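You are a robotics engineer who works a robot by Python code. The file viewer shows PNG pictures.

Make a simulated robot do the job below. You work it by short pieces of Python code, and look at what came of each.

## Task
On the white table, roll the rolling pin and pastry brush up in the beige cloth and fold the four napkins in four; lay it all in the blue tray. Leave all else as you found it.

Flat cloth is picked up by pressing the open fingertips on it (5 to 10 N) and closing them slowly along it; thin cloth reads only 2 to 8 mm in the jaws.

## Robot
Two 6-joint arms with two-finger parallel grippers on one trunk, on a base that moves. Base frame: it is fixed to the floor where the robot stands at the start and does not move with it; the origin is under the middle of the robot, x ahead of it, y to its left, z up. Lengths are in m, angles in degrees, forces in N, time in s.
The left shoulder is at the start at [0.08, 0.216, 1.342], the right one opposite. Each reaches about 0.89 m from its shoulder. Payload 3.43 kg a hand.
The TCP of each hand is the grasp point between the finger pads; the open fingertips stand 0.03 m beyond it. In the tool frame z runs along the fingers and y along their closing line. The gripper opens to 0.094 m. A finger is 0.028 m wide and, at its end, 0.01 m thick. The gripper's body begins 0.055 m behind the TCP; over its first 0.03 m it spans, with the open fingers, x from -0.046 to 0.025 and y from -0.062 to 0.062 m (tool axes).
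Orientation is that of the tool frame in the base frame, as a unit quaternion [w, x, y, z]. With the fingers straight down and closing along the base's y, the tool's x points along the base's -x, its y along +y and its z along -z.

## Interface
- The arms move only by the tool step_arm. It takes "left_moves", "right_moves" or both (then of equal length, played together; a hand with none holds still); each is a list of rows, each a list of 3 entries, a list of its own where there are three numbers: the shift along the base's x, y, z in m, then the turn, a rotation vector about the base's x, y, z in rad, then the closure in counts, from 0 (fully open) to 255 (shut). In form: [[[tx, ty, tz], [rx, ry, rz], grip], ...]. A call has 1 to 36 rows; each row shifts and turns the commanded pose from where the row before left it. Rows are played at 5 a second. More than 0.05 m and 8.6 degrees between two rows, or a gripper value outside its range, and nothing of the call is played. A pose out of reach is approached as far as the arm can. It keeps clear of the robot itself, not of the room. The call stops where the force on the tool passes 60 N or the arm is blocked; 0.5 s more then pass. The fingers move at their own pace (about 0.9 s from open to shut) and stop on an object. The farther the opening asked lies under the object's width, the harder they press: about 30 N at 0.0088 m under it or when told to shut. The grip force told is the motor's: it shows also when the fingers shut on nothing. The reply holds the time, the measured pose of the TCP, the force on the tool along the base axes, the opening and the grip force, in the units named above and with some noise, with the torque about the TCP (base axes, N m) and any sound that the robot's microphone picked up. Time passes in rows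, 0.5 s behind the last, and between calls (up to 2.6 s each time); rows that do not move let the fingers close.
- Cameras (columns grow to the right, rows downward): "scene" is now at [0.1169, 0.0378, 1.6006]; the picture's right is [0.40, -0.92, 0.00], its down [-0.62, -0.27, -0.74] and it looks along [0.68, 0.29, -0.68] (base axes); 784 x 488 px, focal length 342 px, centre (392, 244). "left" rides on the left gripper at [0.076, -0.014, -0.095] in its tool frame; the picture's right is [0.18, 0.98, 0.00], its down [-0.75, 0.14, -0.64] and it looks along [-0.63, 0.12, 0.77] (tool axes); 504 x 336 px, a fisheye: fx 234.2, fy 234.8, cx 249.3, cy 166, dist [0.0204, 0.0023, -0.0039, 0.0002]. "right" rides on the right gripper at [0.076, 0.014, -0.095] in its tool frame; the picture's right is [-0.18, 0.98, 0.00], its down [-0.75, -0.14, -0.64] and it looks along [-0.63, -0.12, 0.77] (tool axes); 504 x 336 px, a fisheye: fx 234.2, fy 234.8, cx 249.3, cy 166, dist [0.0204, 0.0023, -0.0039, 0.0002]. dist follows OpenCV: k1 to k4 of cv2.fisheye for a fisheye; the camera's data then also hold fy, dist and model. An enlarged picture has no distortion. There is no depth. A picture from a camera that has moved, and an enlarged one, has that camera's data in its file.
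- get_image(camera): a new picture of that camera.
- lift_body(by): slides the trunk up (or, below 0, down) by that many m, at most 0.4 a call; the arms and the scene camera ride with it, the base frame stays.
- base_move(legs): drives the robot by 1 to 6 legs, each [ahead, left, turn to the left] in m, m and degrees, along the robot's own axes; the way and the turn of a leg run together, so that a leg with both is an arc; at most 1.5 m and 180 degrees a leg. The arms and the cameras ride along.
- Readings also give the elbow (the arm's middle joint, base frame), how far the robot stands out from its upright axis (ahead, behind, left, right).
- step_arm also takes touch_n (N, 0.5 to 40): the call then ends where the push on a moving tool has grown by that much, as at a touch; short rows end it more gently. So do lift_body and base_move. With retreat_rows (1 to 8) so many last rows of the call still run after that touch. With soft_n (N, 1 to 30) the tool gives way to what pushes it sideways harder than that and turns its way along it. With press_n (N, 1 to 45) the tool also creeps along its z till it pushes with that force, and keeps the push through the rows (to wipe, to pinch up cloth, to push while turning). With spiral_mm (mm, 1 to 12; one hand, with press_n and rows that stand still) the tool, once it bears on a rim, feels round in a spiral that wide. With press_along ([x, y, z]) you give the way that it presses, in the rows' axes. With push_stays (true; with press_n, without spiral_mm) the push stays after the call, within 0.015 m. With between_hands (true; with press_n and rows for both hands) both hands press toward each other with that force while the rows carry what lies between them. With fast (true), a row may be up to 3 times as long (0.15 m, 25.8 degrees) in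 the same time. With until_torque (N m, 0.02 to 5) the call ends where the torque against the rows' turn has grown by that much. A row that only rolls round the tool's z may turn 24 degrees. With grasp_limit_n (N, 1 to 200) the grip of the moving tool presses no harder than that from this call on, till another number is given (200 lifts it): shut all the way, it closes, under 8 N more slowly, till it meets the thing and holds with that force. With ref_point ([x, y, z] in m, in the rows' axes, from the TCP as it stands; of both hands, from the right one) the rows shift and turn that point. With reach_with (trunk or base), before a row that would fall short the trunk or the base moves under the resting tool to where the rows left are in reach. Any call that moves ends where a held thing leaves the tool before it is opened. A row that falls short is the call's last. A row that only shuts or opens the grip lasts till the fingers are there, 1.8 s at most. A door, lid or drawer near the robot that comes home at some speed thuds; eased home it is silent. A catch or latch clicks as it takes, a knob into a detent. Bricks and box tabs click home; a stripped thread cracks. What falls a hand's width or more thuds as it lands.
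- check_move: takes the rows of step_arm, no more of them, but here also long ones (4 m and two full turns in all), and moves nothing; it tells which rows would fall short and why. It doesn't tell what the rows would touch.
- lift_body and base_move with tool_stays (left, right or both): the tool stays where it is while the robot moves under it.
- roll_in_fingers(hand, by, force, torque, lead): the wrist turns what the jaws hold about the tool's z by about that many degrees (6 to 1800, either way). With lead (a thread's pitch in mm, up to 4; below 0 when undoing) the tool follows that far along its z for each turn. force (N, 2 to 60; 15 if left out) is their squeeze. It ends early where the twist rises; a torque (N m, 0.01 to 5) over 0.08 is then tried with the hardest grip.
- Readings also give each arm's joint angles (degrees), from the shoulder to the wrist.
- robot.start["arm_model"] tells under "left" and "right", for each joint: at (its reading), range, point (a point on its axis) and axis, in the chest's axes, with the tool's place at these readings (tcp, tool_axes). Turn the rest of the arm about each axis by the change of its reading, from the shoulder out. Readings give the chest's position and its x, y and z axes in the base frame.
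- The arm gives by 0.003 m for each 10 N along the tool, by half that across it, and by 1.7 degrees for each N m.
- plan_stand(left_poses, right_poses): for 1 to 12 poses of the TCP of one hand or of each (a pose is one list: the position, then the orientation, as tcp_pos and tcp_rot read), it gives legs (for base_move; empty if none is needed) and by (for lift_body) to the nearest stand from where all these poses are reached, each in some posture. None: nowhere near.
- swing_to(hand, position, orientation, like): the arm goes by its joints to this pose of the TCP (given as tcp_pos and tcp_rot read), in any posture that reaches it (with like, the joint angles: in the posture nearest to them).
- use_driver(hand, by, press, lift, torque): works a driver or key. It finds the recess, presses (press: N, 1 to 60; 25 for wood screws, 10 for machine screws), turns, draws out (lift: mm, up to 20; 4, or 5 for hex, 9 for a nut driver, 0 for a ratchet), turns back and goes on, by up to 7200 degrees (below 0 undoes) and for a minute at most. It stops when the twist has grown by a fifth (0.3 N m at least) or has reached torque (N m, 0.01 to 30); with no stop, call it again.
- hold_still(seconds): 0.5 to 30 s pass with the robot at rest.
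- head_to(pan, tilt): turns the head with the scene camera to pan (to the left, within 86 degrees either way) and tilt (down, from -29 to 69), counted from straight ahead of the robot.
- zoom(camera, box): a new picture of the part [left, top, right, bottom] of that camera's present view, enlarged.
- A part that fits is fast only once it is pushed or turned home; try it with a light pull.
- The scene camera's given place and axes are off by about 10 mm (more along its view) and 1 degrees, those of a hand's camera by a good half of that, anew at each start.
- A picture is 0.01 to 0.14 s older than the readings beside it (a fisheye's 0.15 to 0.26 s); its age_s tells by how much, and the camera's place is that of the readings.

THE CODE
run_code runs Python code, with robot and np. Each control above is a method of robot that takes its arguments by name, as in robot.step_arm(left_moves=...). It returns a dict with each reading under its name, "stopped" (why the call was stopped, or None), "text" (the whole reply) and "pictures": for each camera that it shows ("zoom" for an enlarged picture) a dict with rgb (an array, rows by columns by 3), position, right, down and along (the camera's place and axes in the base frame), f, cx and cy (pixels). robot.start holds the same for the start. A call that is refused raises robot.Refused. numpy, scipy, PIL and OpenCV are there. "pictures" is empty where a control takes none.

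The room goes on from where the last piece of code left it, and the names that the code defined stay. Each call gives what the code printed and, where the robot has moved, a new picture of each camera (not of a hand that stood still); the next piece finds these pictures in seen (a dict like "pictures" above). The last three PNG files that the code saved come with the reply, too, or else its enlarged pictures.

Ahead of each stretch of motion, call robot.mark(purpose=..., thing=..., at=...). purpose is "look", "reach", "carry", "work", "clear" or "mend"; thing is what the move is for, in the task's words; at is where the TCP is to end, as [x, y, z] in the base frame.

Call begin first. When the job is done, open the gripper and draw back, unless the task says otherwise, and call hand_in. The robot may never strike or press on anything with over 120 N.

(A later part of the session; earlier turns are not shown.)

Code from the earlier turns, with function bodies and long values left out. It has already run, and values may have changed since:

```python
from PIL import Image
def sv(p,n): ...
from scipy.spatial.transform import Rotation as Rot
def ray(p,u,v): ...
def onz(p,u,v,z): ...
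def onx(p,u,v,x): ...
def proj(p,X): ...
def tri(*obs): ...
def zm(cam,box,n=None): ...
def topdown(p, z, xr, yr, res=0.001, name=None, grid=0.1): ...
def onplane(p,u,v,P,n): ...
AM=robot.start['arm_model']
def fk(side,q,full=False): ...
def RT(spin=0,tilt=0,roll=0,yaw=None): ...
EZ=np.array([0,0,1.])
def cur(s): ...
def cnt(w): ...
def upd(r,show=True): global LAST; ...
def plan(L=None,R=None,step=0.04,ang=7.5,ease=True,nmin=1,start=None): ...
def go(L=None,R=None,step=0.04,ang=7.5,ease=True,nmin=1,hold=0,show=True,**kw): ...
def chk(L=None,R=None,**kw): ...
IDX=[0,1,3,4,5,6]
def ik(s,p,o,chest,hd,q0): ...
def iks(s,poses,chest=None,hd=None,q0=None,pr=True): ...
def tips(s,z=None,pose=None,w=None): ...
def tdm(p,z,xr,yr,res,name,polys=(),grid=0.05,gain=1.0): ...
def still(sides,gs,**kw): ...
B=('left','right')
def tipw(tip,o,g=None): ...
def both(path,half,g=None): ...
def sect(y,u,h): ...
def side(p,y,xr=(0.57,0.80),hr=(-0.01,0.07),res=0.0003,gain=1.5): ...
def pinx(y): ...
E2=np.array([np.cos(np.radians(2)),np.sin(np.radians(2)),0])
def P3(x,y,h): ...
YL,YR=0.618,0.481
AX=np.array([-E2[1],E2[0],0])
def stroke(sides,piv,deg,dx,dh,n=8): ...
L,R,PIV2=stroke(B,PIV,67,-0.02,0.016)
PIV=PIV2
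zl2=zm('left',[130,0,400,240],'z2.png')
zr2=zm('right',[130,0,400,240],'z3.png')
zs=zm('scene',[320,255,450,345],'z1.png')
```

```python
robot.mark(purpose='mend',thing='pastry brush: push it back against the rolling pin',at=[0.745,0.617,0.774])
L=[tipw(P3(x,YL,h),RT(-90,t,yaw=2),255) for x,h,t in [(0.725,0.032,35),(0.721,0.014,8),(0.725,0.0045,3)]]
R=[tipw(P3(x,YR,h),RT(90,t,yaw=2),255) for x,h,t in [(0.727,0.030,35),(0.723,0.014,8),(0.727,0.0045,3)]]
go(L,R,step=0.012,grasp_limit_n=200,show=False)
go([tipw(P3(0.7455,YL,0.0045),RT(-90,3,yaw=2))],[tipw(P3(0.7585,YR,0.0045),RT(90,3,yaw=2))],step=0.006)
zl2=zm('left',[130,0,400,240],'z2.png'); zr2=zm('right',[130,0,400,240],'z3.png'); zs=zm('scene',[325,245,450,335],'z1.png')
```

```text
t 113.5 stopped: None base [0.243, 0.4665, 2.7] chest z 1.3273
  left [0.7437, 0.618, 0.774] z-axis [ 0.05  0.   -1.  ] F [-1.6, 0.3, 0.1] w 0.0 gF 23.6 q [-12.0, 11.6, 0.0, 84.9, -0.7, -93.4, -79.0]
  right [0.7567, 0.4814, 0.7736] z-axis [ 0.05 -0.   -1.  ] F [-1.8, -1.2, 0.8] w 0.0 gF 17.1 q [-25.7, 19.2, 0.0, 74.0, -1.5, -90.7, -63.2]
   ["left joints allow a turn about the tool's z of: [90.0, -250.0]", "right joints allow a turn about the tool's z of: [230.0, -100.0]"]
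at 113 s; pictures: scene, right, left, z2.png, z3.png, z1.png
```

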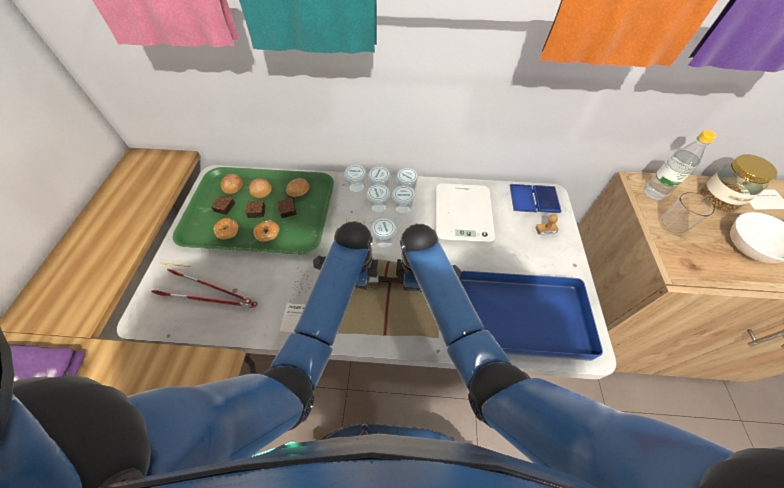

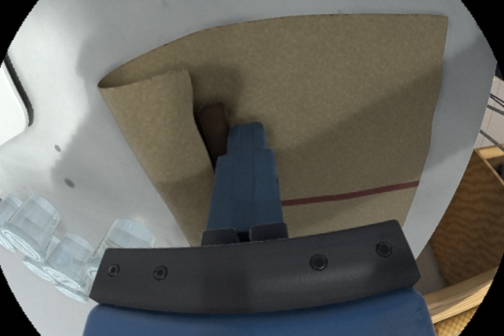

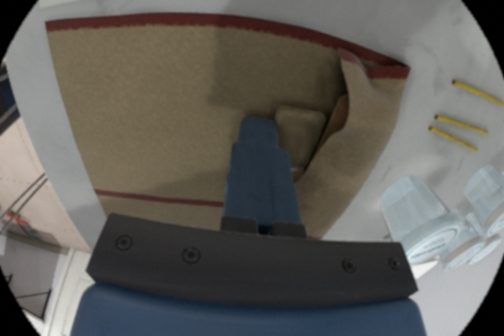

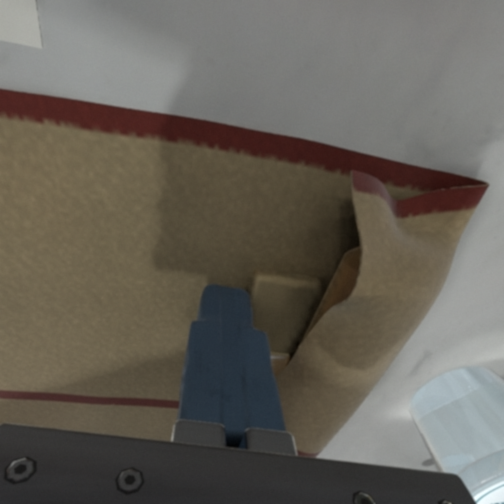

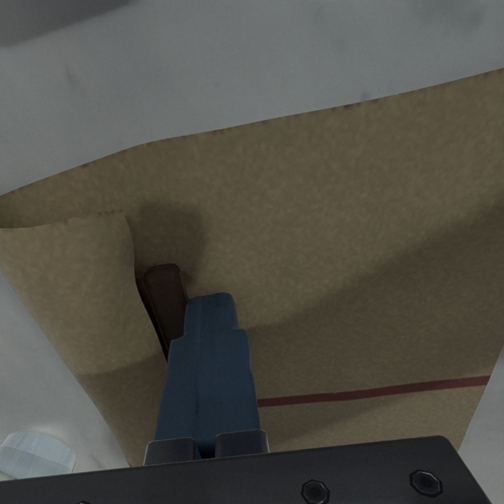

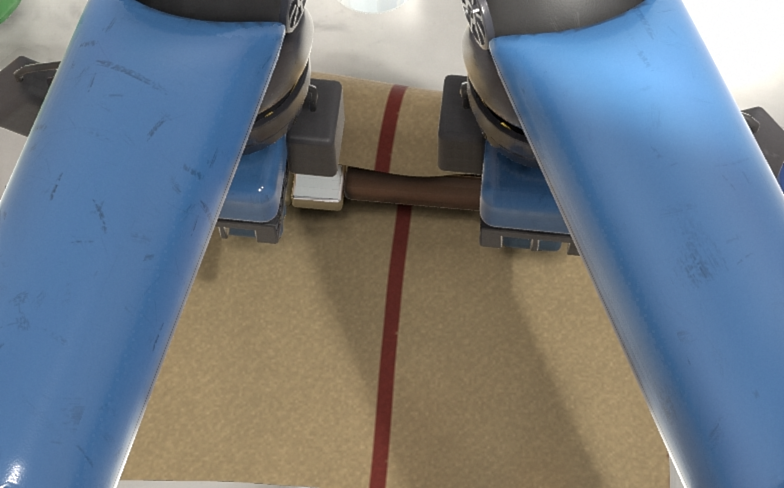

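```python
for uv in [(47,22),(70,100),(95,192)]: print('L',onz(seen['left'],*uv,0.741))
for uv in [(447,16),(434,100),(420,183)]: print('R',onz(seen['right'],*uv,0.741))
g=cnt(0.031)
robot.mark(purpose='reach',thing='near edge of the beige cloth',at=[0.62,0.64,0.774])
go(L=[tipw(P3(0.725,YL+0.003,0.02),RT(-90,2,yaw=2)),tipw(P3(0.67,0.635,0.035),RT(-90,0,yaw=2),g),tipw(P3(0.622,0.638,0.025),RT(-90,0,yaw=3),g)],
   R=[tipw(P3(0.738,YR-0.003,0.02),RT(90,2,yaw=2)),tipw(P3(0.68,0.462,0.035),RT(90,0,yaw=2),g),tipw(P3(0.632,0.458,0.025),RT(90,0,yaw=3),g)],step=0.025)
zl=zm('left',[100,10,420,250]); zr=zm('right',[120,10,440,250])
a=tdm(zl,0.741,(0.58,0.84),(0.52,0.72),0.0004,'z1.png',tips('left'),gain=1.4,grid=0.02)
b=tdm(zr,0.741,(0.58,0.84),(0.38,0.58),0.0004,'z1.png',tips('right'),gain=1.4,grid=0.02)
Image.fromarray(np.hstack([a,b])).save('z1.png'); zs=zm('scene',[325,245,450,335],'z2.png')
```

```text
L [0.6096 0.6771 0.741 ]
L [0.6221 0.6242 0.741 ]
L [0.6237 0.5359 0.741 ]
R [0.6321 0.4098 0.741 ]
R [0.6323 0.4662 0.741 ]
R [0.6189 0.5448 0.741 ]
t 115.3 stopped: None base [0.243, 0.4665, 2.7] chest z 1.3274
  left [0.6219, 0.6384, 0.7956] z-axis [ 0.  0. -1.] F [-0.6, -0.6, 0.6] w 0.0311 gF 0.0 q [-11.4, -6.0, 0.0, 109.4, 0.0, -103.3, -78.1]
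  right [0.6316, 0.4573, 0.7954] z-axis [ 0.    0.01 -1.  ] F [0.9, -1.3, 0.4] w 0.0304 gF 0.0 q [-30.9, 1.0, 0.0, 101.8, 0.2, -102.5, -59.2]
   ["left joints allow a turn about the tool's z of: [90.0, -250.0]", "right joints allow a turn about the tool's z of: [230.0, -110.0]"]
at 115 s; pictures: scene, right, left, z1.png, z2.png
```

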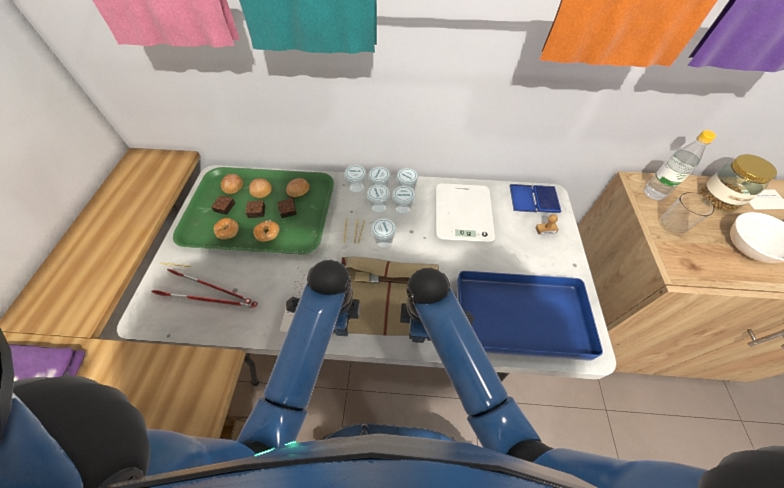

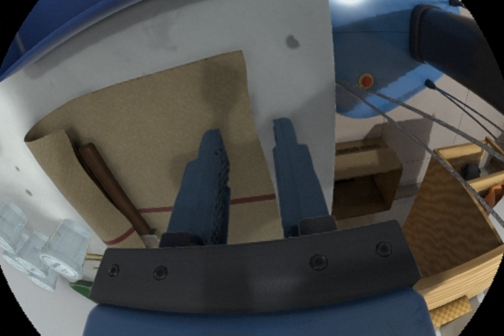

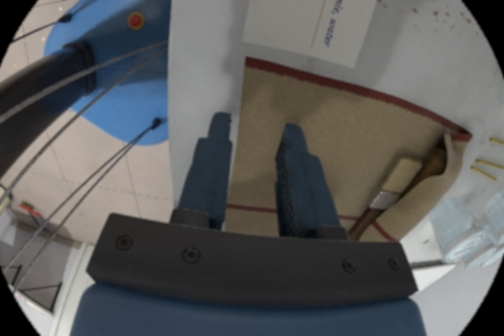

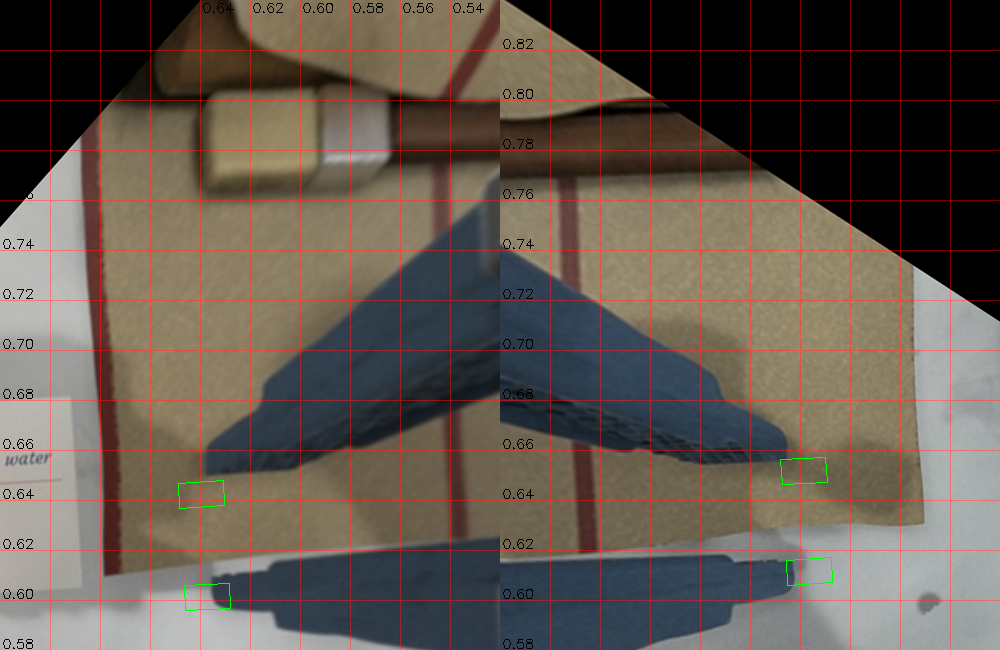

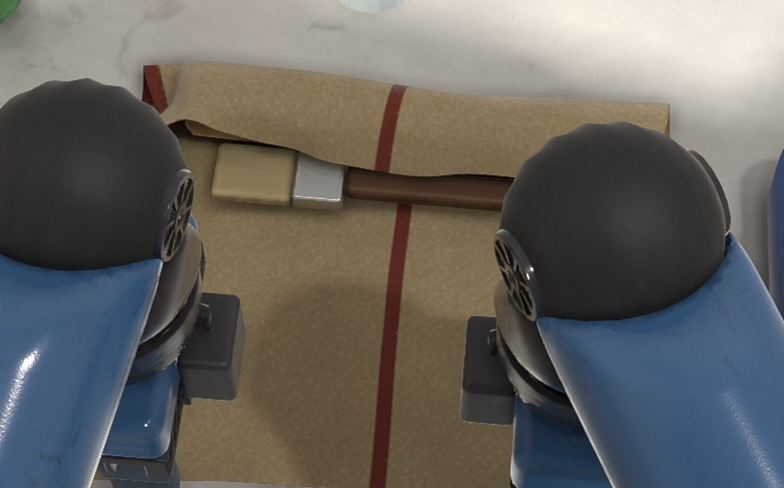

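```python
go(L=[([0.6265,0.638,0.7735],RT(-90,0,yaw=4),g)],R=[([0.642,0.457,0.7735],RT(90,0,yaw=4),g)],step=0.015,show=False)
still(B,[g]*4,press_n=6)
still(B,list(np.linspace(g,255,5)[1:].round()),press_n=6)
zl=zm('left',[150,40,370,230],'z1.png'); zr=zm('right',[140,40,360,230],'z2.png')
```

```text
t 117.3 stopped: None base [0.243, 0.4665, 2.7] chest z 1.3274
  left [0.6269, 0.6378, 0.7708] z-axis [-0. -0. -1.] F [-0.8, 0.8, 5.4] w 0.0308 gF 0.1 q [-11.4, -5.3, 0.0, 104.2, 0.1, -99.1, -77.4]
  right [0.6423, 0.4576, 0.7706] z-axis [-0.01 -0.   -1.  ] F [0.5, -0.9, 5.5] w 0.0304 gF 0.2 q [-30.1, 2.6, 0.0, 95.5, 0.0, -98.4, -60.9]
   ["left joints allow a turn about the tool's z of: [90.0, -250.0]", "right joints allow a turn about the tool's z of: [230.0, -110.0]"]
t 119.5 stopped: None base [0.243, 0.4665, 2.7] chest z 1.3274
  left [0.6274, 0.6374, 0.7708] z-axis [ 0.  0. -1.] F [0.7, 1.4, 4.6] w 0.0021 gF 26.7 q [-11.5, -5.4, 0.0, 104.2, 0.0, -98.9, -77.1]
  right [0.6425, 0.4579, 0.7705] z-axis [ 0.  0. -1.] F [2.1, -2.2, 8.4] w 0.0021 gF 19.2 q [-30.2, 2.5, 0.0, 95.7, -0.1, -98.0, -60.7]
   ["left joints allow a turn about the tool's z of: [90.0, -250.0]", "right joints allow a turn about the tool's z of: [230.0, -110.0]"]
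at 120 s; pictures: scene, right, left, z1.png, z2.png
```

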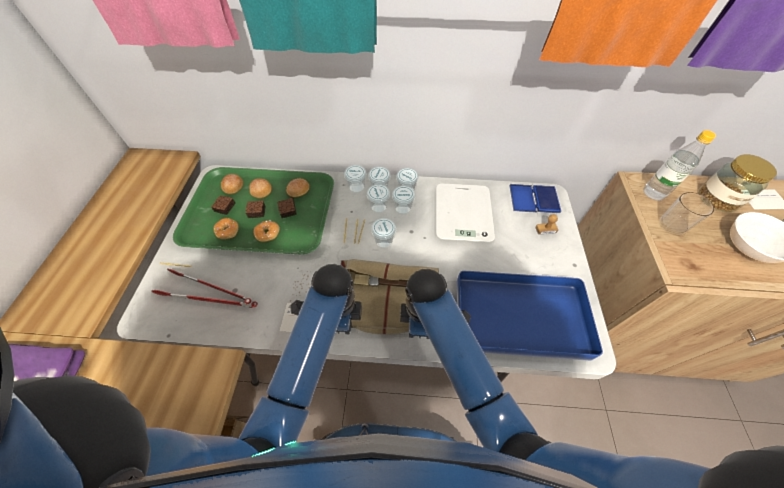

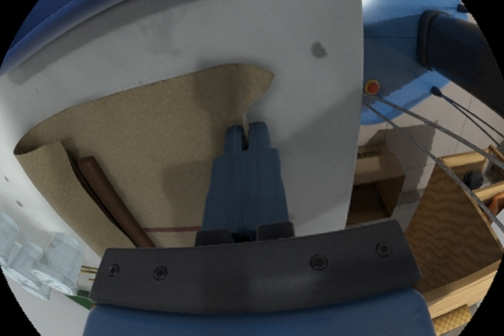

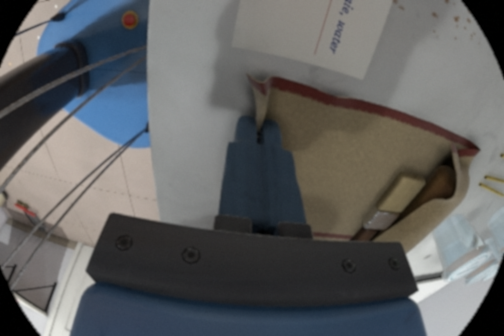

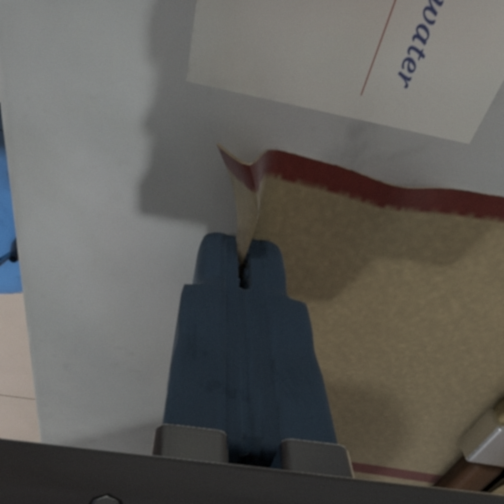

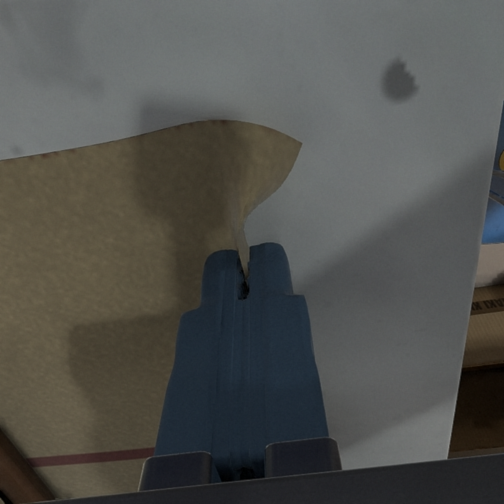

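```python
robot.mark(purpose='work',thing='roll the rolling pin and pastry brush up in the beige cloth',at=[0.79,0.638,0.80])
L=[tipw(P3(x,0.636,h),RT(-90,t,yaw=3)) for x,h,t in [(0.615,0.006,0),(0.588,0.014,3),(0.582,0.03,6)]]
R=[tipw(P3(x+0.013,0.4565,h),RT(90,t,yaw=3)) for x,h,t in [(0.615,0.006,0),(0.588,0.014,3),(0.582,0.03,6)]]
go(L,R,step=0.008)
zs=zm('scene',[325,255,450,345],'z2.png')
tdm(zs,0.752,(0.6,0.84),(0.38,0.72),0.0004,'z1.png',gain=1.2,grid=0.02);
```

```text
t 121.9 stopped: None base [0.243, 0.4665, 2.7] chest z 1.3273
  left [0.5785, 0.6364, 0.7973] z-axis [ 0.1   0.01 -0.99] F [-0.6, 0.4, -0.3] w 0.0021 gF 27.0 q [-14.4, -16.0, 0.0, 118.5, -1.6, -97.0, -75.7]
  right [0.5916, 0.4558, 0.7965] z-axis [ 0.1   0.01 -1.  ] F [-0.3, -1.5, -0.8] w 0.0021 gF 19.2 q [-36.8, -6.6, 0.0, 110.0, -3.4, -98.8, -54.2]
   ["left joints allow a turn about the tool's z of: [90.0, -240.0]", "right joints allow a turn about the tool's z of: [220.0, -110.0]"]
at 122 s; pictures: scene, right, left, z2.png, z1.png
```

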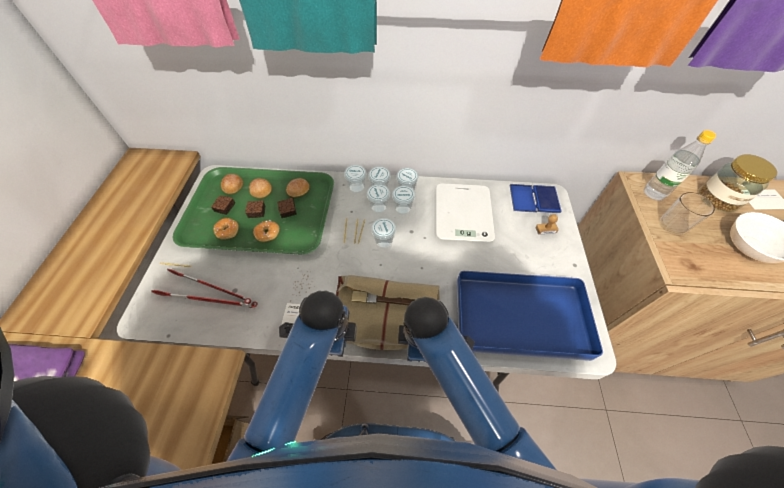

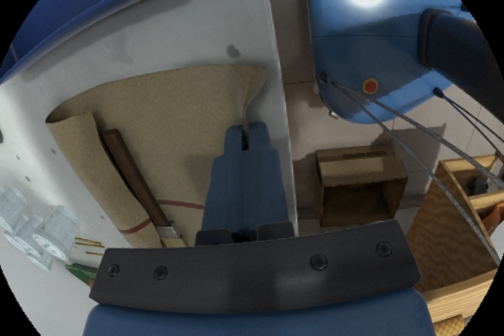

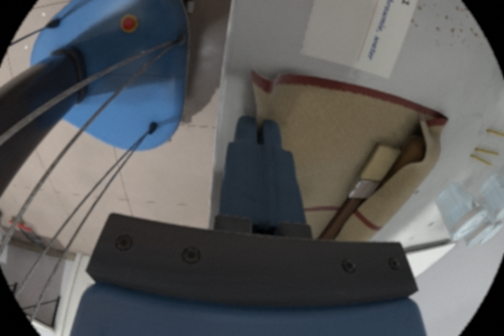

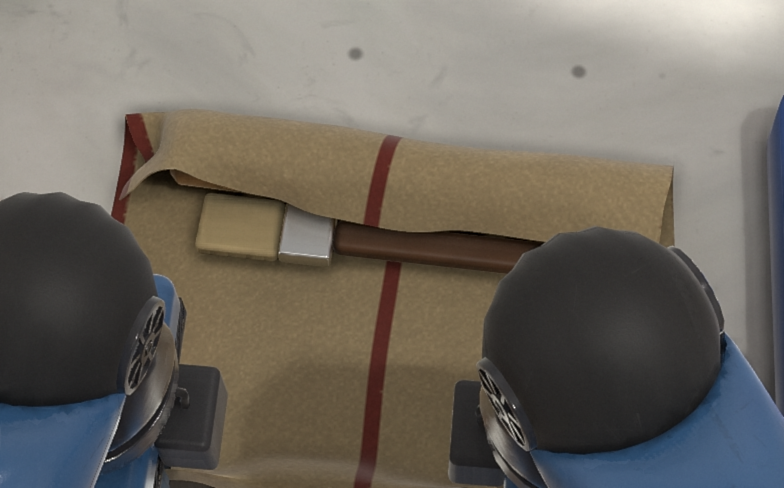

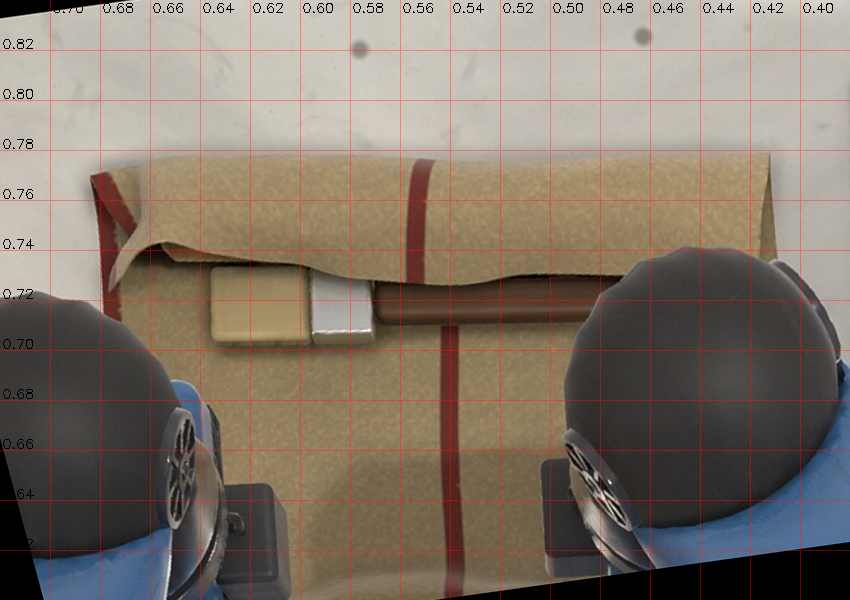

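```python
tl=[6,5,2,-2,-5,-8,-10]
pL=[(0.599,0.062),(0.642,0.102),(0.698,0.115),(0.751,0.104),(0.779,0.081),(0.795,0.045),(0.793,0.022)]
pR=[(0.611,0.061),(0.652,0.099),(0.707,0.112),(0.759,0.100),(0.785,0.080),(0.800,0.045),(0.798,0.022)]
yw=[3,2,1,0,0,0,0]
L=[tipw(P3(x,0.637,h),RT(-90,t,yaw=w)) for (x,h),t,w in zip(pL,tl,yw)]
R=[tipw(P3(x,0.457,h),RT(90,t,yaw=w)) for (x,h),t,w in zip(pR,tl,yw)]
a=iks('left',L);b=iks('right',R)
if max(x[1] for x in a+b)<0.03:
    go(L,R,step=0.018)
    zl=zm('left',[100,0,420,240],'z2.png'); zr=zm('right',[120,0,440,240],'z3.png'); zs=zm('scene',[325,255,450,345],'z1.png')
```

```text
left [0.596 0.637 0.832] [ -13.  -13.  122.   -1. -103.  -77.] ok
  left [0.639 0.637 0.872] [ -12.   -3.  120.   -1. -112.  -79.] ok
  left [0.697 0.637 0.885] [ -10.    7.  111.   -0. -115.  -82.] FAIL 0.019
  left [0.752 0.637 0.874] [  -9.   17.   95.    0. -114.  -84.] ok
  left [0.782 0.637 0.851] [  -8.   23.   82.    1. -110.  -84.] ok
  left [0.799 0.637 0.815] [  -8.   28.   68.    1. -104.  -84.] ok
  left [0.798 0.637 0.792] [  -8.   29.   61.    1. -100.  -85.] ok
  right [0.608 0.457 0.831] [ -35.   -4.  113.   -4. -105.  -56.] ok
  right [0.649 0.457 0.869] [ -31.    4.  112.   -3. -112.  -59.] ok
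  right [0.706 0.457 0.882] [ -26.   13.  103.   -1. -114.  -63.] ok
  right [0.76  0.457 0.87 ] [ -22.   22.   87.    1. -111.  -65.] ok
  right [0.788 0.457 0.85 ] [ -20.   27.   75.    2. -107.  -66.] ok
  right [0.804 0.457 0.815] [ -19.   32.   61.    3. -100.  -68.] ok
  right [0.803 0.457 0.792] [-19.  34.  53.   4. -96. -68.] ok
t 124.3 stopped: None base [0.243, 0.4665, 2.7] chest z 1.3274
  left [0.6791, 0.6364, 0.8824] z-axis [ 0.06  0.   -1.  ] F [-1.1, -0.4, -1.2] w 0.0021 gF 27.5 q [-10.8, 4.5, 0.0, 113.8, -0.8, -115.2, -81.3]
  right [0.697, 0.4572, 0.8825] z-axis [ 0.04 -0.   -1.  ] F [-0.9, -0.8, -0.1] w 0.0021 gF 18.9 q [-26.6, 11.8, 0.0, 104.4, -1.4, -114.1, -62.1]
   ['left hand out of reach, approached as far as the arm can: row 9 (row 9: joint 5 at its end (1 is at the shoulder); short by 0.009 m and 1.0 degrees)', "left joints allow a turn about the tool's z of: [90.0, -250.0]", "right joints allow a turn about the tool's z of: [230.0, -110.0]"]
at 125 s; pictures: scene, right, left, z2.png, z3.png, z1.png
```

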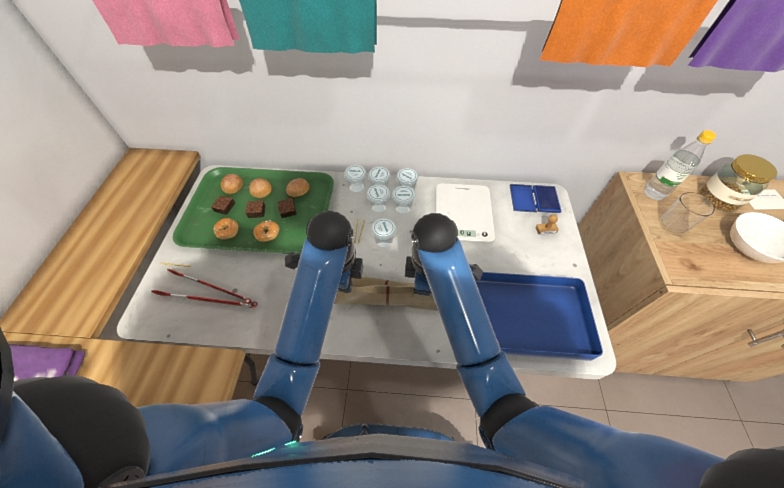

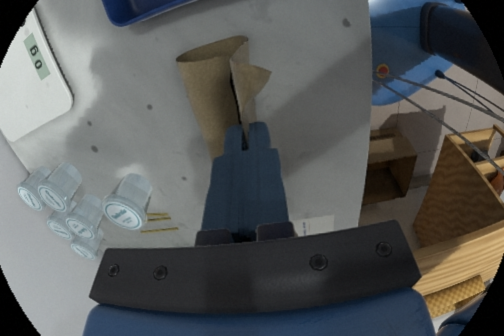

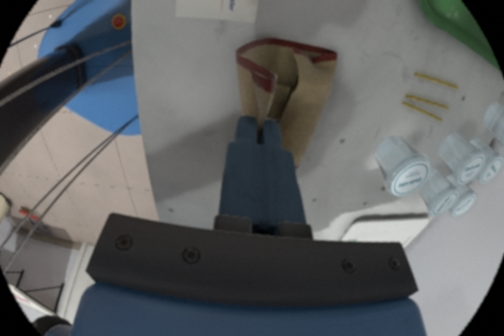

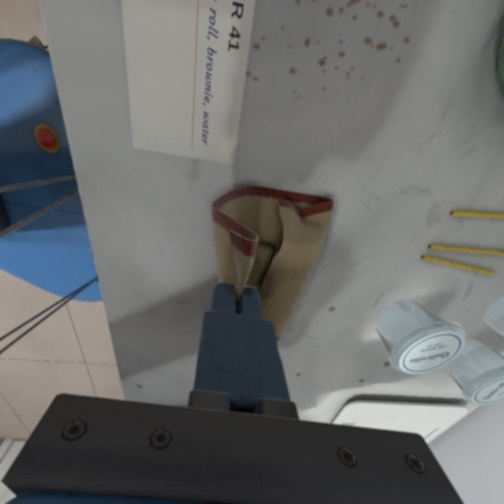

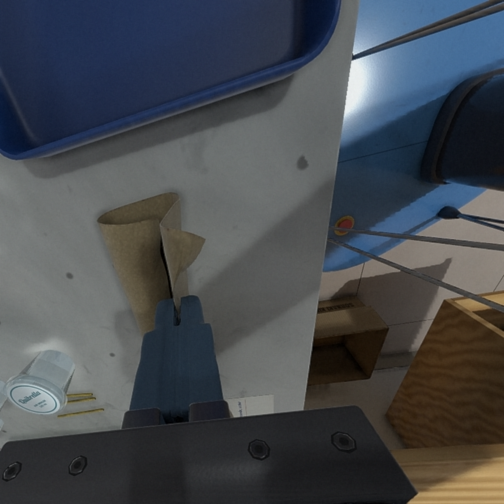

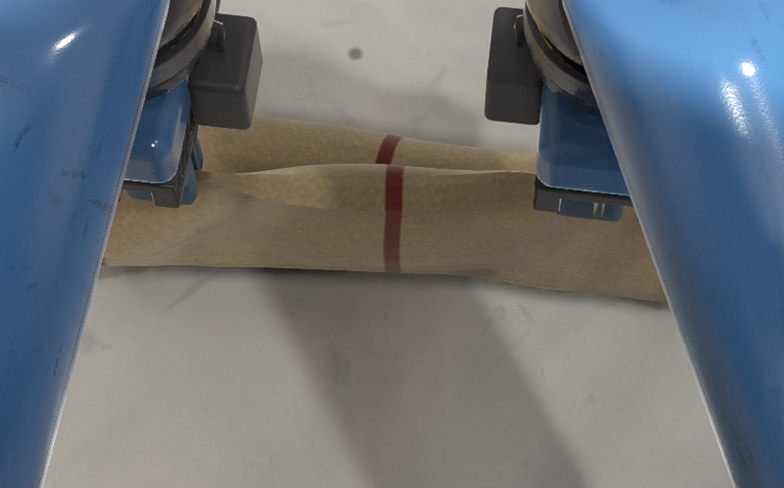

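```python
def okik(s,W,margin=2.0,**kw):
    res=iks(s,W,pr=False,**kw); rg=np.array(AM[s]['range'])[IDX]; ok=True
    for x,(q,e) in zip(W,res):
        m=np.minimum(q[IDX]-rg[:,0],rg[:,1]-q[IDX]).min()
        if e>0.005 or m<margin: ok=False; print('  bad',s,np.round(x[0],3),q[IDX].round(0),round(e,3))
    return ok
tl=[7,4,-1,-6,-10]
pL=[(0.71,0.113),(0.751,0.103),(0.779,0.081),(0.795,0.045),(0.793,0.022)]
pR=[(0.72,0.110),(0.759,0.099),(0.785,0.080),(0.800,0.045),(0.798,0.022)]
L=[tipw(P3(x,0.637,h),RT(-90,t,yaw=0)) for (x,h),t in zip(pL,tl)]
R=[tipw(P3(x,0.457,h),RT(90,t,yaw=0)) for (x,h),t in zip(pR,tl)]
if okik('left',L) and okik('right',R):
    go(L,R,step=0.018)
    zl=zm('left',[100,0,420,240],'z2.png'); zr=zm('right',[120,0,440,240],'z3.png'); zs=zm('scene',[325,255,450,345],'z1.png')
```

```text
t 127.2 stopped: None base [0.243, 0.4665, 2.7] chest z 1.3274
  left [0.7983, 0.6371, 0.7913] z-axis [-0.17 -0.01 -0.98] F [0.0, 0.2, 1.4] w 0.0021 gF 27.1 q [-8.0, 29.2, 0.0, 61.0, 1.2, -100.2, -84.4]
  right [0.8038, 0.4566, 0.791] z-axis [-0.17  0.   -0.98] F [1.0, -2.0, 1.0] w 0.0021 gF 19.2 q [-18.7, 33.7, 0.0, 53.3, 3.9, -96.3, -68.7]
   ["left joints allow a turn about the tool's z of: [80.0, -250.0]", "right joints allow a turn about the tool's z of: [240.0, -100.0]"]
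at 127 s; pictures: scene, right, left, z2.png, z3.png, z1.png
```

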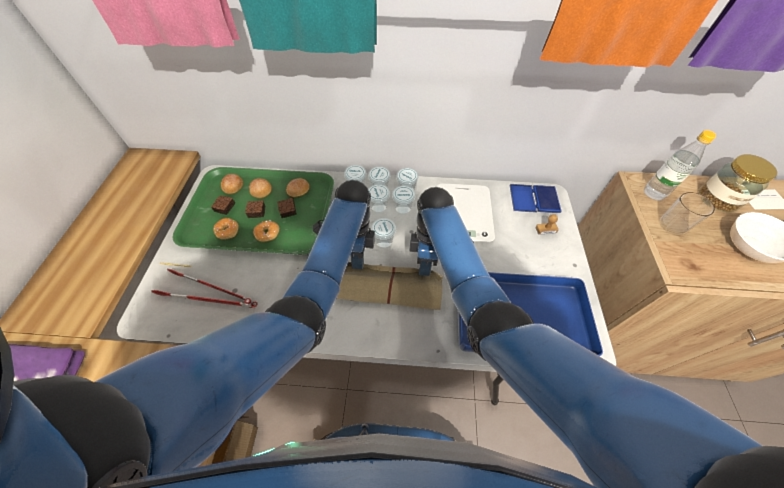

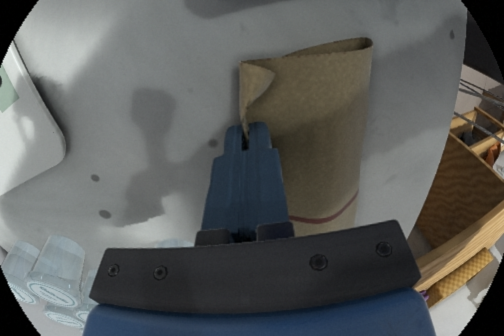

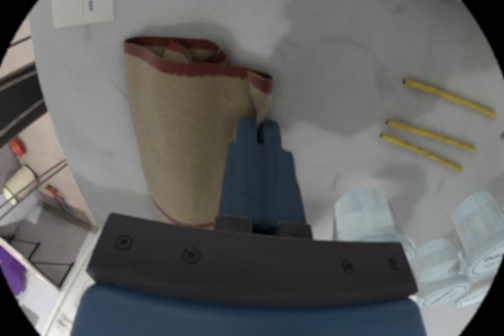

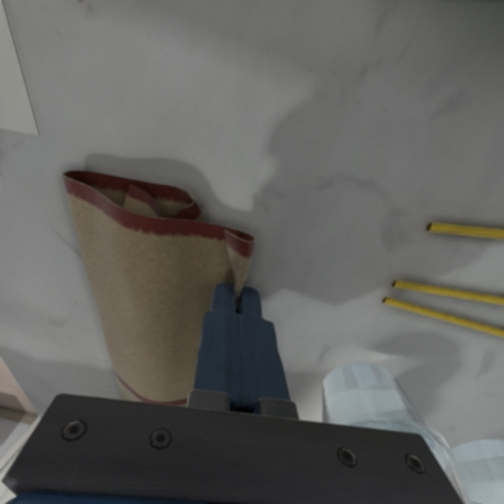

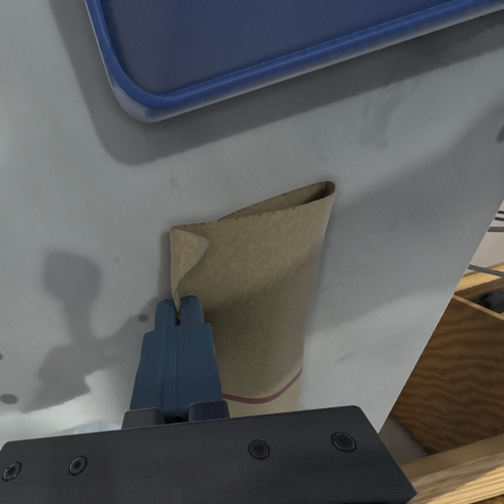

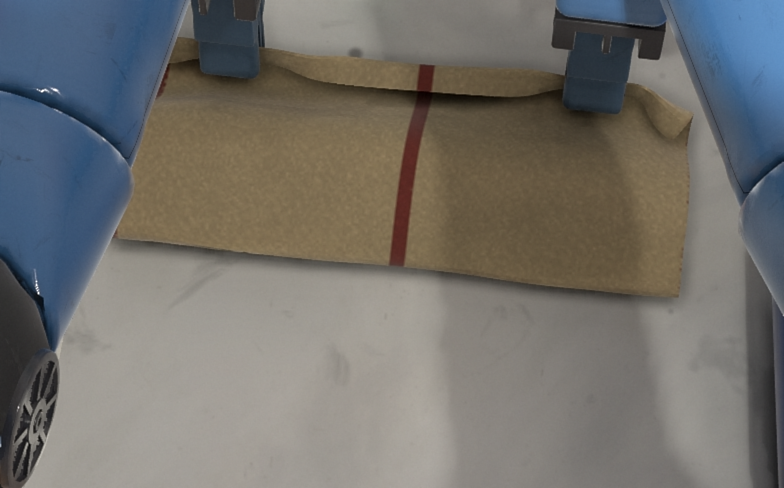

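```python
for uv in [(120,238),(397,265),(678,296)]: print(onz(zs,*uv,0.746))
Image.fromarray(np.vstack([side(zl,0.543,xr=(0.66,0.86)),side(zr,0.543,xr=(0.66,0.86))])).save('z2.png')
zl3=zm('left',[110,10,290,130],'z1.png')
```

```text
[0.7066 0.6731 0.746 ]
[0.7112 0.539  0.746 ]
[0.7139 0.4053 0.746 ]
at 127 s; pictures: z2.png, z1.png
```

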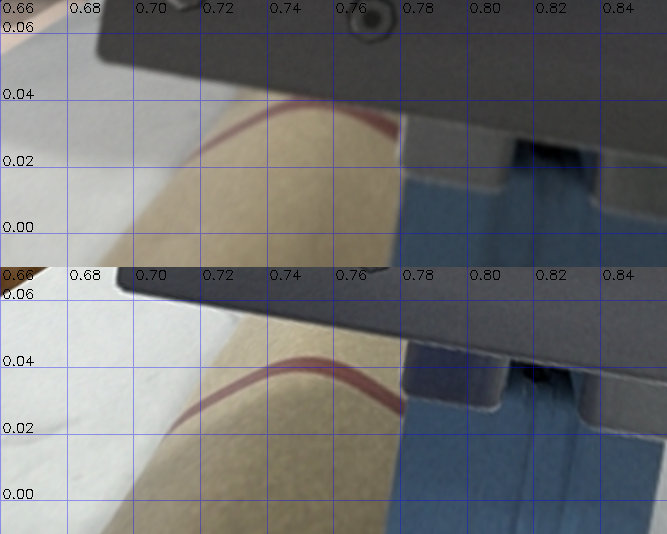

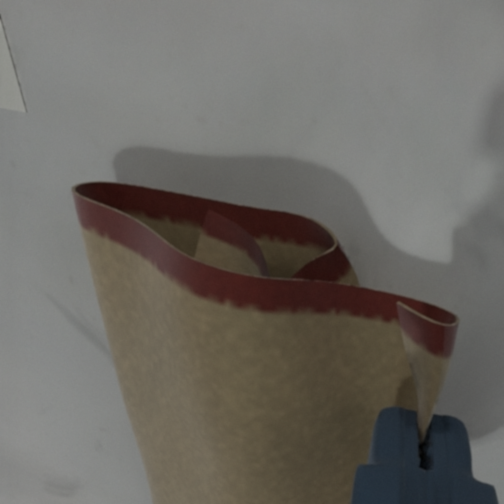

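```python
robot.mark(purpose='clear',thing='edge of the beige cloth',at=[0.82,0.637,0.83])
g=cnt(0.016)
still(B,[g])
L=[tipw(P3(x,y,h),RT(-90,t,yaw=0),gg) for x,y,h,t,gg in [(0.812,0.637,0.016,-8,g),(0.826,0.637,0.02,-5,g),(0.822,0.642,0.05,0,g),(0.79,0.70,0.095,6,g),(0.77,0.75,0.11,10,g)]]
R=[tipw(P3(x,y,h),RT(90,t,yaw=0),gg) for x,y,h,t,gg in [(0.817,0.457,0.016,-8,g),(0.831,0.457,0.02,-5,g),(0.826,0.462,0.05,-4,g),(0.785,0.51,0.072,-10,cnt(0.04)),(0.757,0.548,0.058,-14,cnt(0.054))]]
if okik('left',L) and okik('right',R):
    go(L[:2],R[:2],step=0.012,show=False)
    robot.mark(purpose='reach',thing='rolled beige cloth',at=list(R[-1][0]))
    go(L[2:],R[2:],step=0.025)
    zr=zm('right',[120,0,440,240],'z3.png'); zs=zm('scene',[325,245,450,335],'z1.png')
    tdm(zr,0.765,(0.66,0.86),(0.38,0.70),0.0004,'z2.png',tips('right'),gain=1.4,grid=0.02)
```

```text
t 128.2 stopped: None base [0.243, 0.4665, 2.7] chest z 1.3273
  left [0.7983, 0.6371, 0.791] z-axis [-0.17 -0.   -0.98] F [0.2, 0.4, 0.5] w 0.0161 gF 0.0 q [-8.0, 29.2, 0.0, 61.0, 1.2, -100.1, -84.4]
  right [0.8039, 0.4566, 0.7913] z-axis [-0.17  0.   -0.98] F [0.6, -1.0, 0.0] w 0.0161 gF 0.0 q [-18.7, 33.7, 0.0, 53.4, 3.9, -96.4, -68.7]
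   ["left joints allow a turn about the tool's z of: [80.0, -250.0]", "right joints allow a turn about the tool's z of: [240.0, -100.0]"]
t 131.8 stopped: None base [0.243, 0.4665, 2.7] chest z 1.3273
  left [0.7648, 0.7499, 0.8786] z-axis [ 0.17 -0.   -0.98] F [-0.3, -0.5, -0.9] w 0.0161 gF 0.1 q [5.9, 13.4, 0.0, 100.9, 1.8, -104.5, -98.1]
  right [0.7638, 0.5479, 0.827] z-axis [-0.25 -0.   -0.97] F [-0.8, 0.5, 0.3] w 0.0542 gF 0.0 q [-28.4, 37.0, 0.0, 53.6, 7.3, -102.7, -57.8]
   ["left joints allow a turn about the tool's z of: [70.0, -270.0]", "right joints allow a turn about the tool's z of: [230.0, -110.0]"]
at 132 s; pictures: scene, right, left, z3.png, z1.png, z2.png
```

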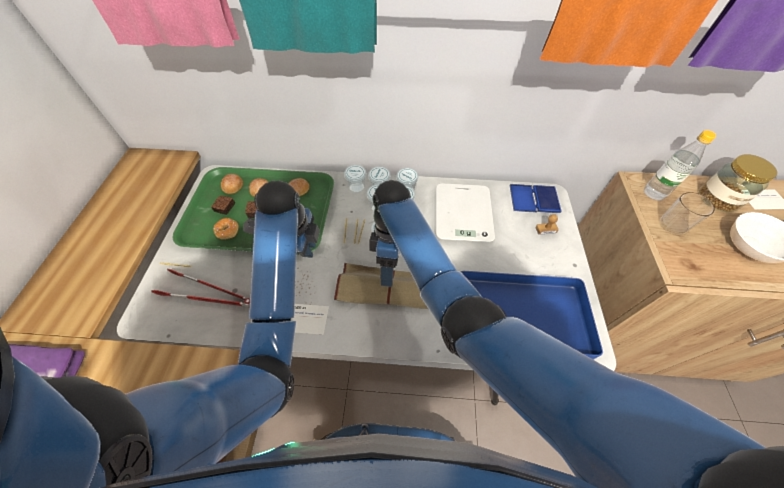

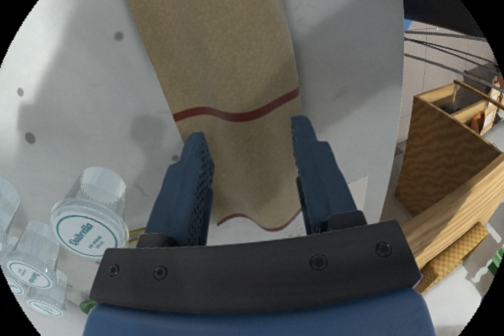

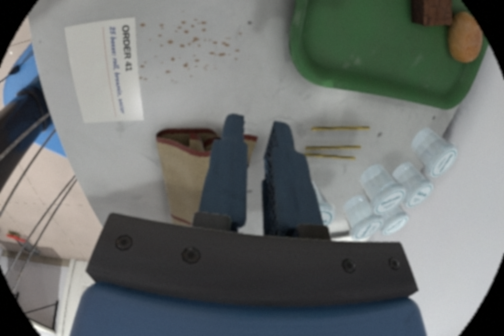

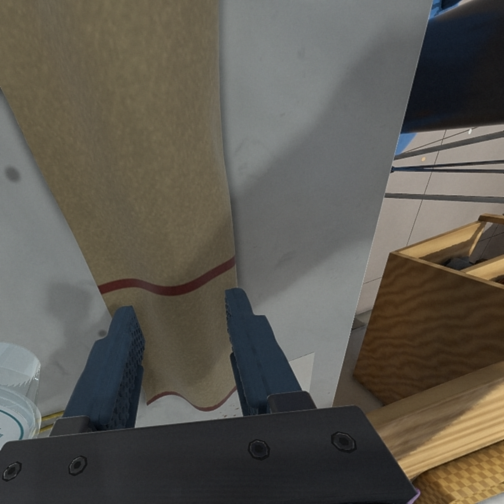

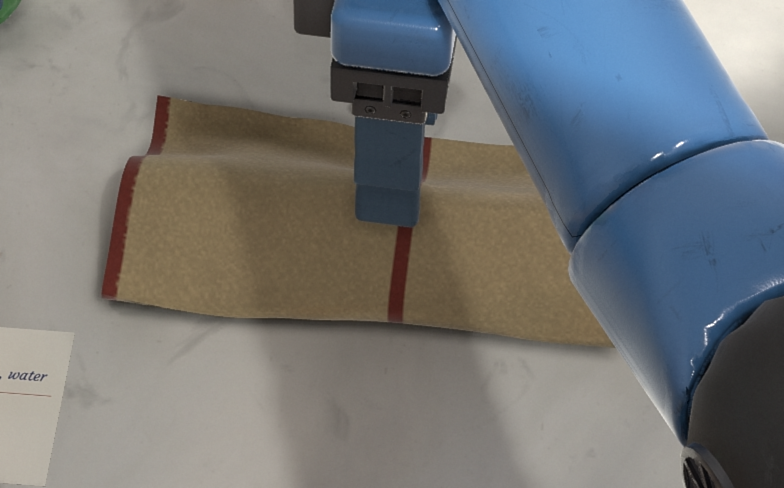

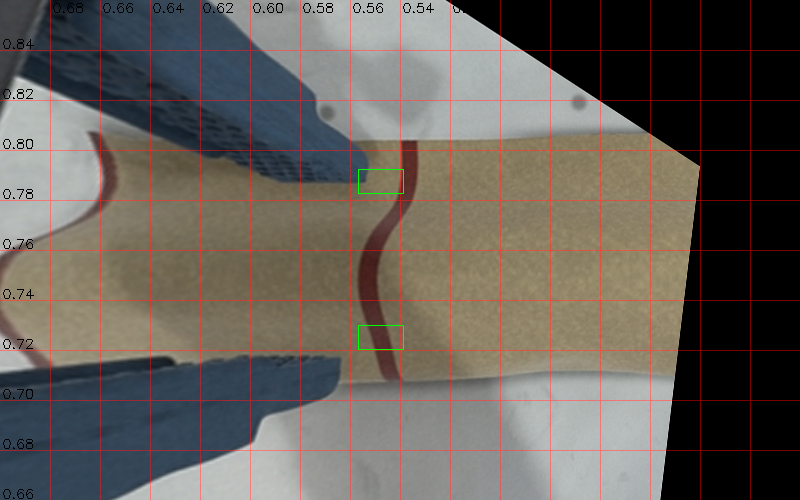

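```python
zr=zm('right',[150,60,330,170])
Image.fromarray(np.vstack([side(zr,0.541,xr=(0.66,0.86),res=0.0002)])).save('z2.png')
print(onz(zs,396,322,0.746),onz(zs,427,138,0.742),onz(zs,110,298,0.746),onz(zs,163,97,0.742))
```

```text
[0.7097 0.5394 0.746 ] [0.8137 0.5387 0.742 ] [0.703  0.6773 0.746 ] [0.8188 0.6771 0.742 ]
at 132 s; pictures: z2.png
```

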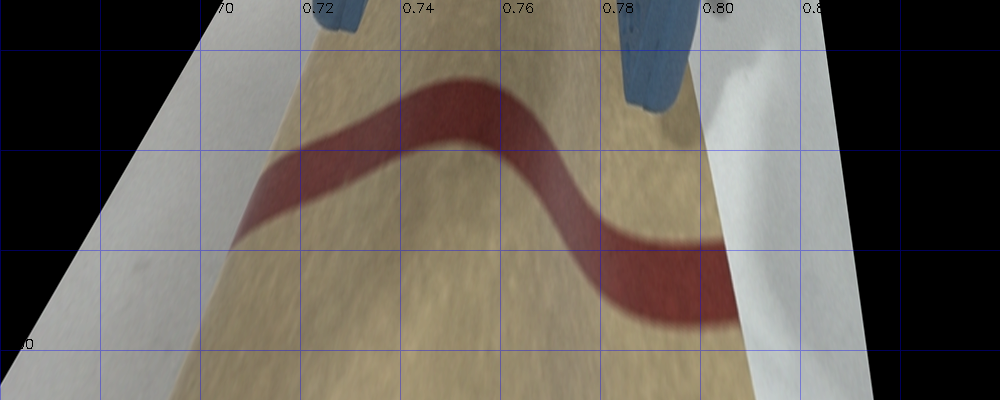

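```python
o=RT(90,-14,yaw=0.7)
R=[tipw(P3(0.7545,0.546,0.035),o,cnt(0.052)),tipw(P3(0.7485,0.546,0.011),o,cnt(0.052))]
if okik('right',R):
    go(R=R,step=0.01,hold=1)
    go(R=[tipw(P3(0.7483,0.546,0.0098),o,255)],nmin=3,ease=False,grasp_limit_n=20,hold=4)
    zr=zm('right',[120,0,440,240],'z3.png'); zs=zm('scene',[325,245,450,335],'z1.png'); zl=zm('left',[130,100,300,230],'z2.png')
```

```text
t 133.5 stopped: None base [0.243, 0.4665, 2.7] chest z 1.3274
  left [0.7648, 0.7498, 0.8787] z-axis [ 0.17 -0.   -0.98] F [-0.2, -0.5, -0.6] w 0.0161 gF 0.0 q [5.9, 13.5, 0.0, 100.9, 1.8, -104.5, -98.1]
  right [0.7557, 0.5461, 0.7806] z-axis [-0.24 -0.   -0.97] F [-0.5, -1.4, 2.2] w 0.0514 gF 0.1 q [-28.8, 36.8, 0.0, 45.4, 7.0, -94.0, -59.0]
   ["right joints allow a turn about the tool's z of: [230.0, -110.0]"]
t 135.0 stopped: None base [0.243, 0.4665, 2.7] chest z 1.3274
  left [0.7644, 0.7499, 0.8795] z-axis [ 0.17 -0.   -0.98] F [-0.8, -0.6, -1.1] w 0.0161 gF 0.1 q [5.9, 13.5, 0.0, 101.0, 1.8, -104.6, -98.1]
  right [0.7563, 0.5463, 0.7803] z-axis [-0.25  0.   -0.97] F [1.2, -0.1, 6.3] w 0.0367 gF 18.5 q [-28.5, 37.3, 0.0, 44.4, 7.6, -93.7, -60.1]
   ["right joints allow a turn about the tool's z of: [230.0, -110.0]"]
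at 135 s; pictures: scene, right, z3.png, z1.png, z2.png
```

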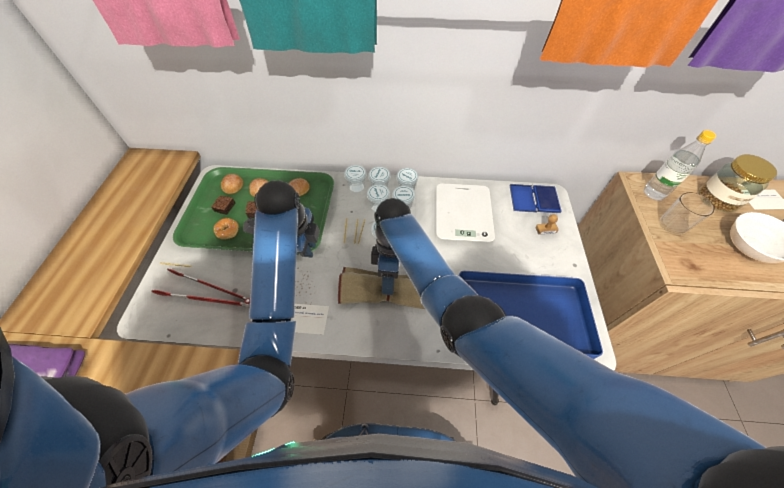

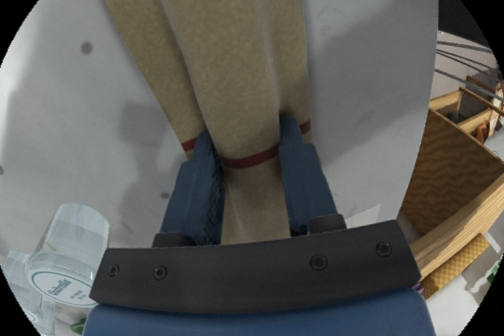

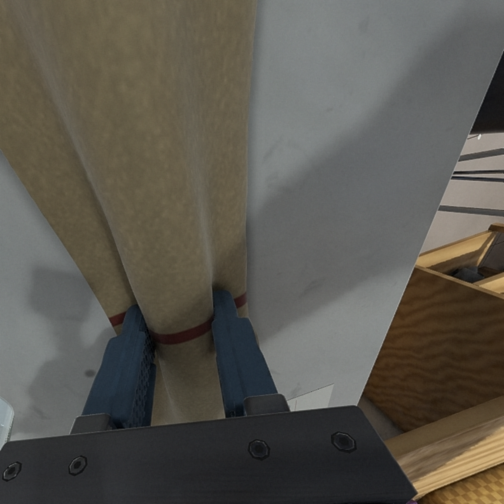

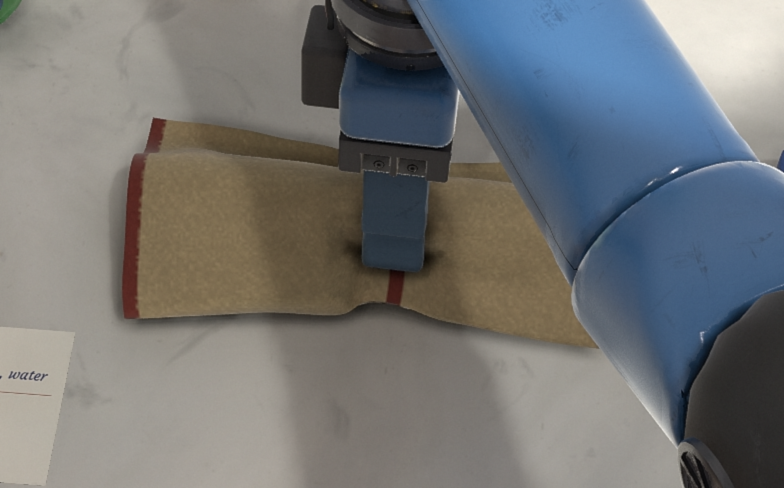

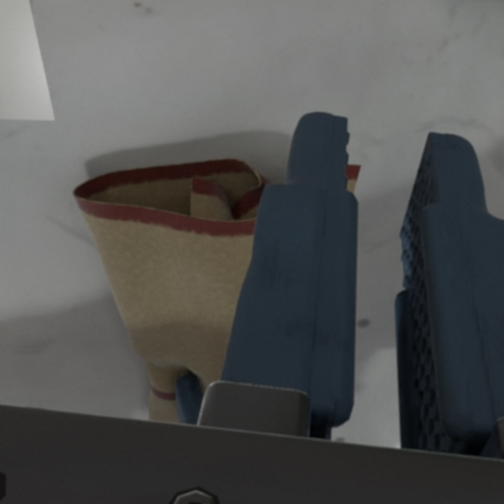

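```python
robot.mark(purpose='carry',thing='rolled beige cloth with rolling pin and brush',at=[0.76,0.20,0.785])
go(R=[tipw(P3(0.749,0.546,0.03),o),tipw(P3(0.742,0.535,0.075),RT(90,-12,yaw=0.7))],step=0.012)
zr=zm('right',[120,0,440,240],'z3.png'); zs=zm('scene',[325,245,450,335],'z1.png'); zl=zm('left',[130,100,330,240],'z2.png')
```

```text
t 137.0 stopped: None base [0.243, 0.4665, 2.7] chest z 1.3273
  left [0.765, 0.7499, 0.8793] z-axis [ 0.17 -0.   -0.98] F [-0.1, -1.5, -0.2] w 0.0161 gF 0.0 q [5.9, 13.5, 0.0, 101.0, 1.8, -104.6, -98.1]
  right [0.748, 0.5349, 0.8425] z-axis [-0.2  -0.01 -0.98] F [-1.1, -0.2, -1.8] w 0.0367 gF 16.9 q [-28.7, 31.1, 0.0, 66.8, 5.9, -108.2, -57.7]
   ["right joints allow a turn about the tool's z of: [230.0, -110.0]"]
at 138 s; pictures: scene, right, z3.png, z1.png, z2.png
```

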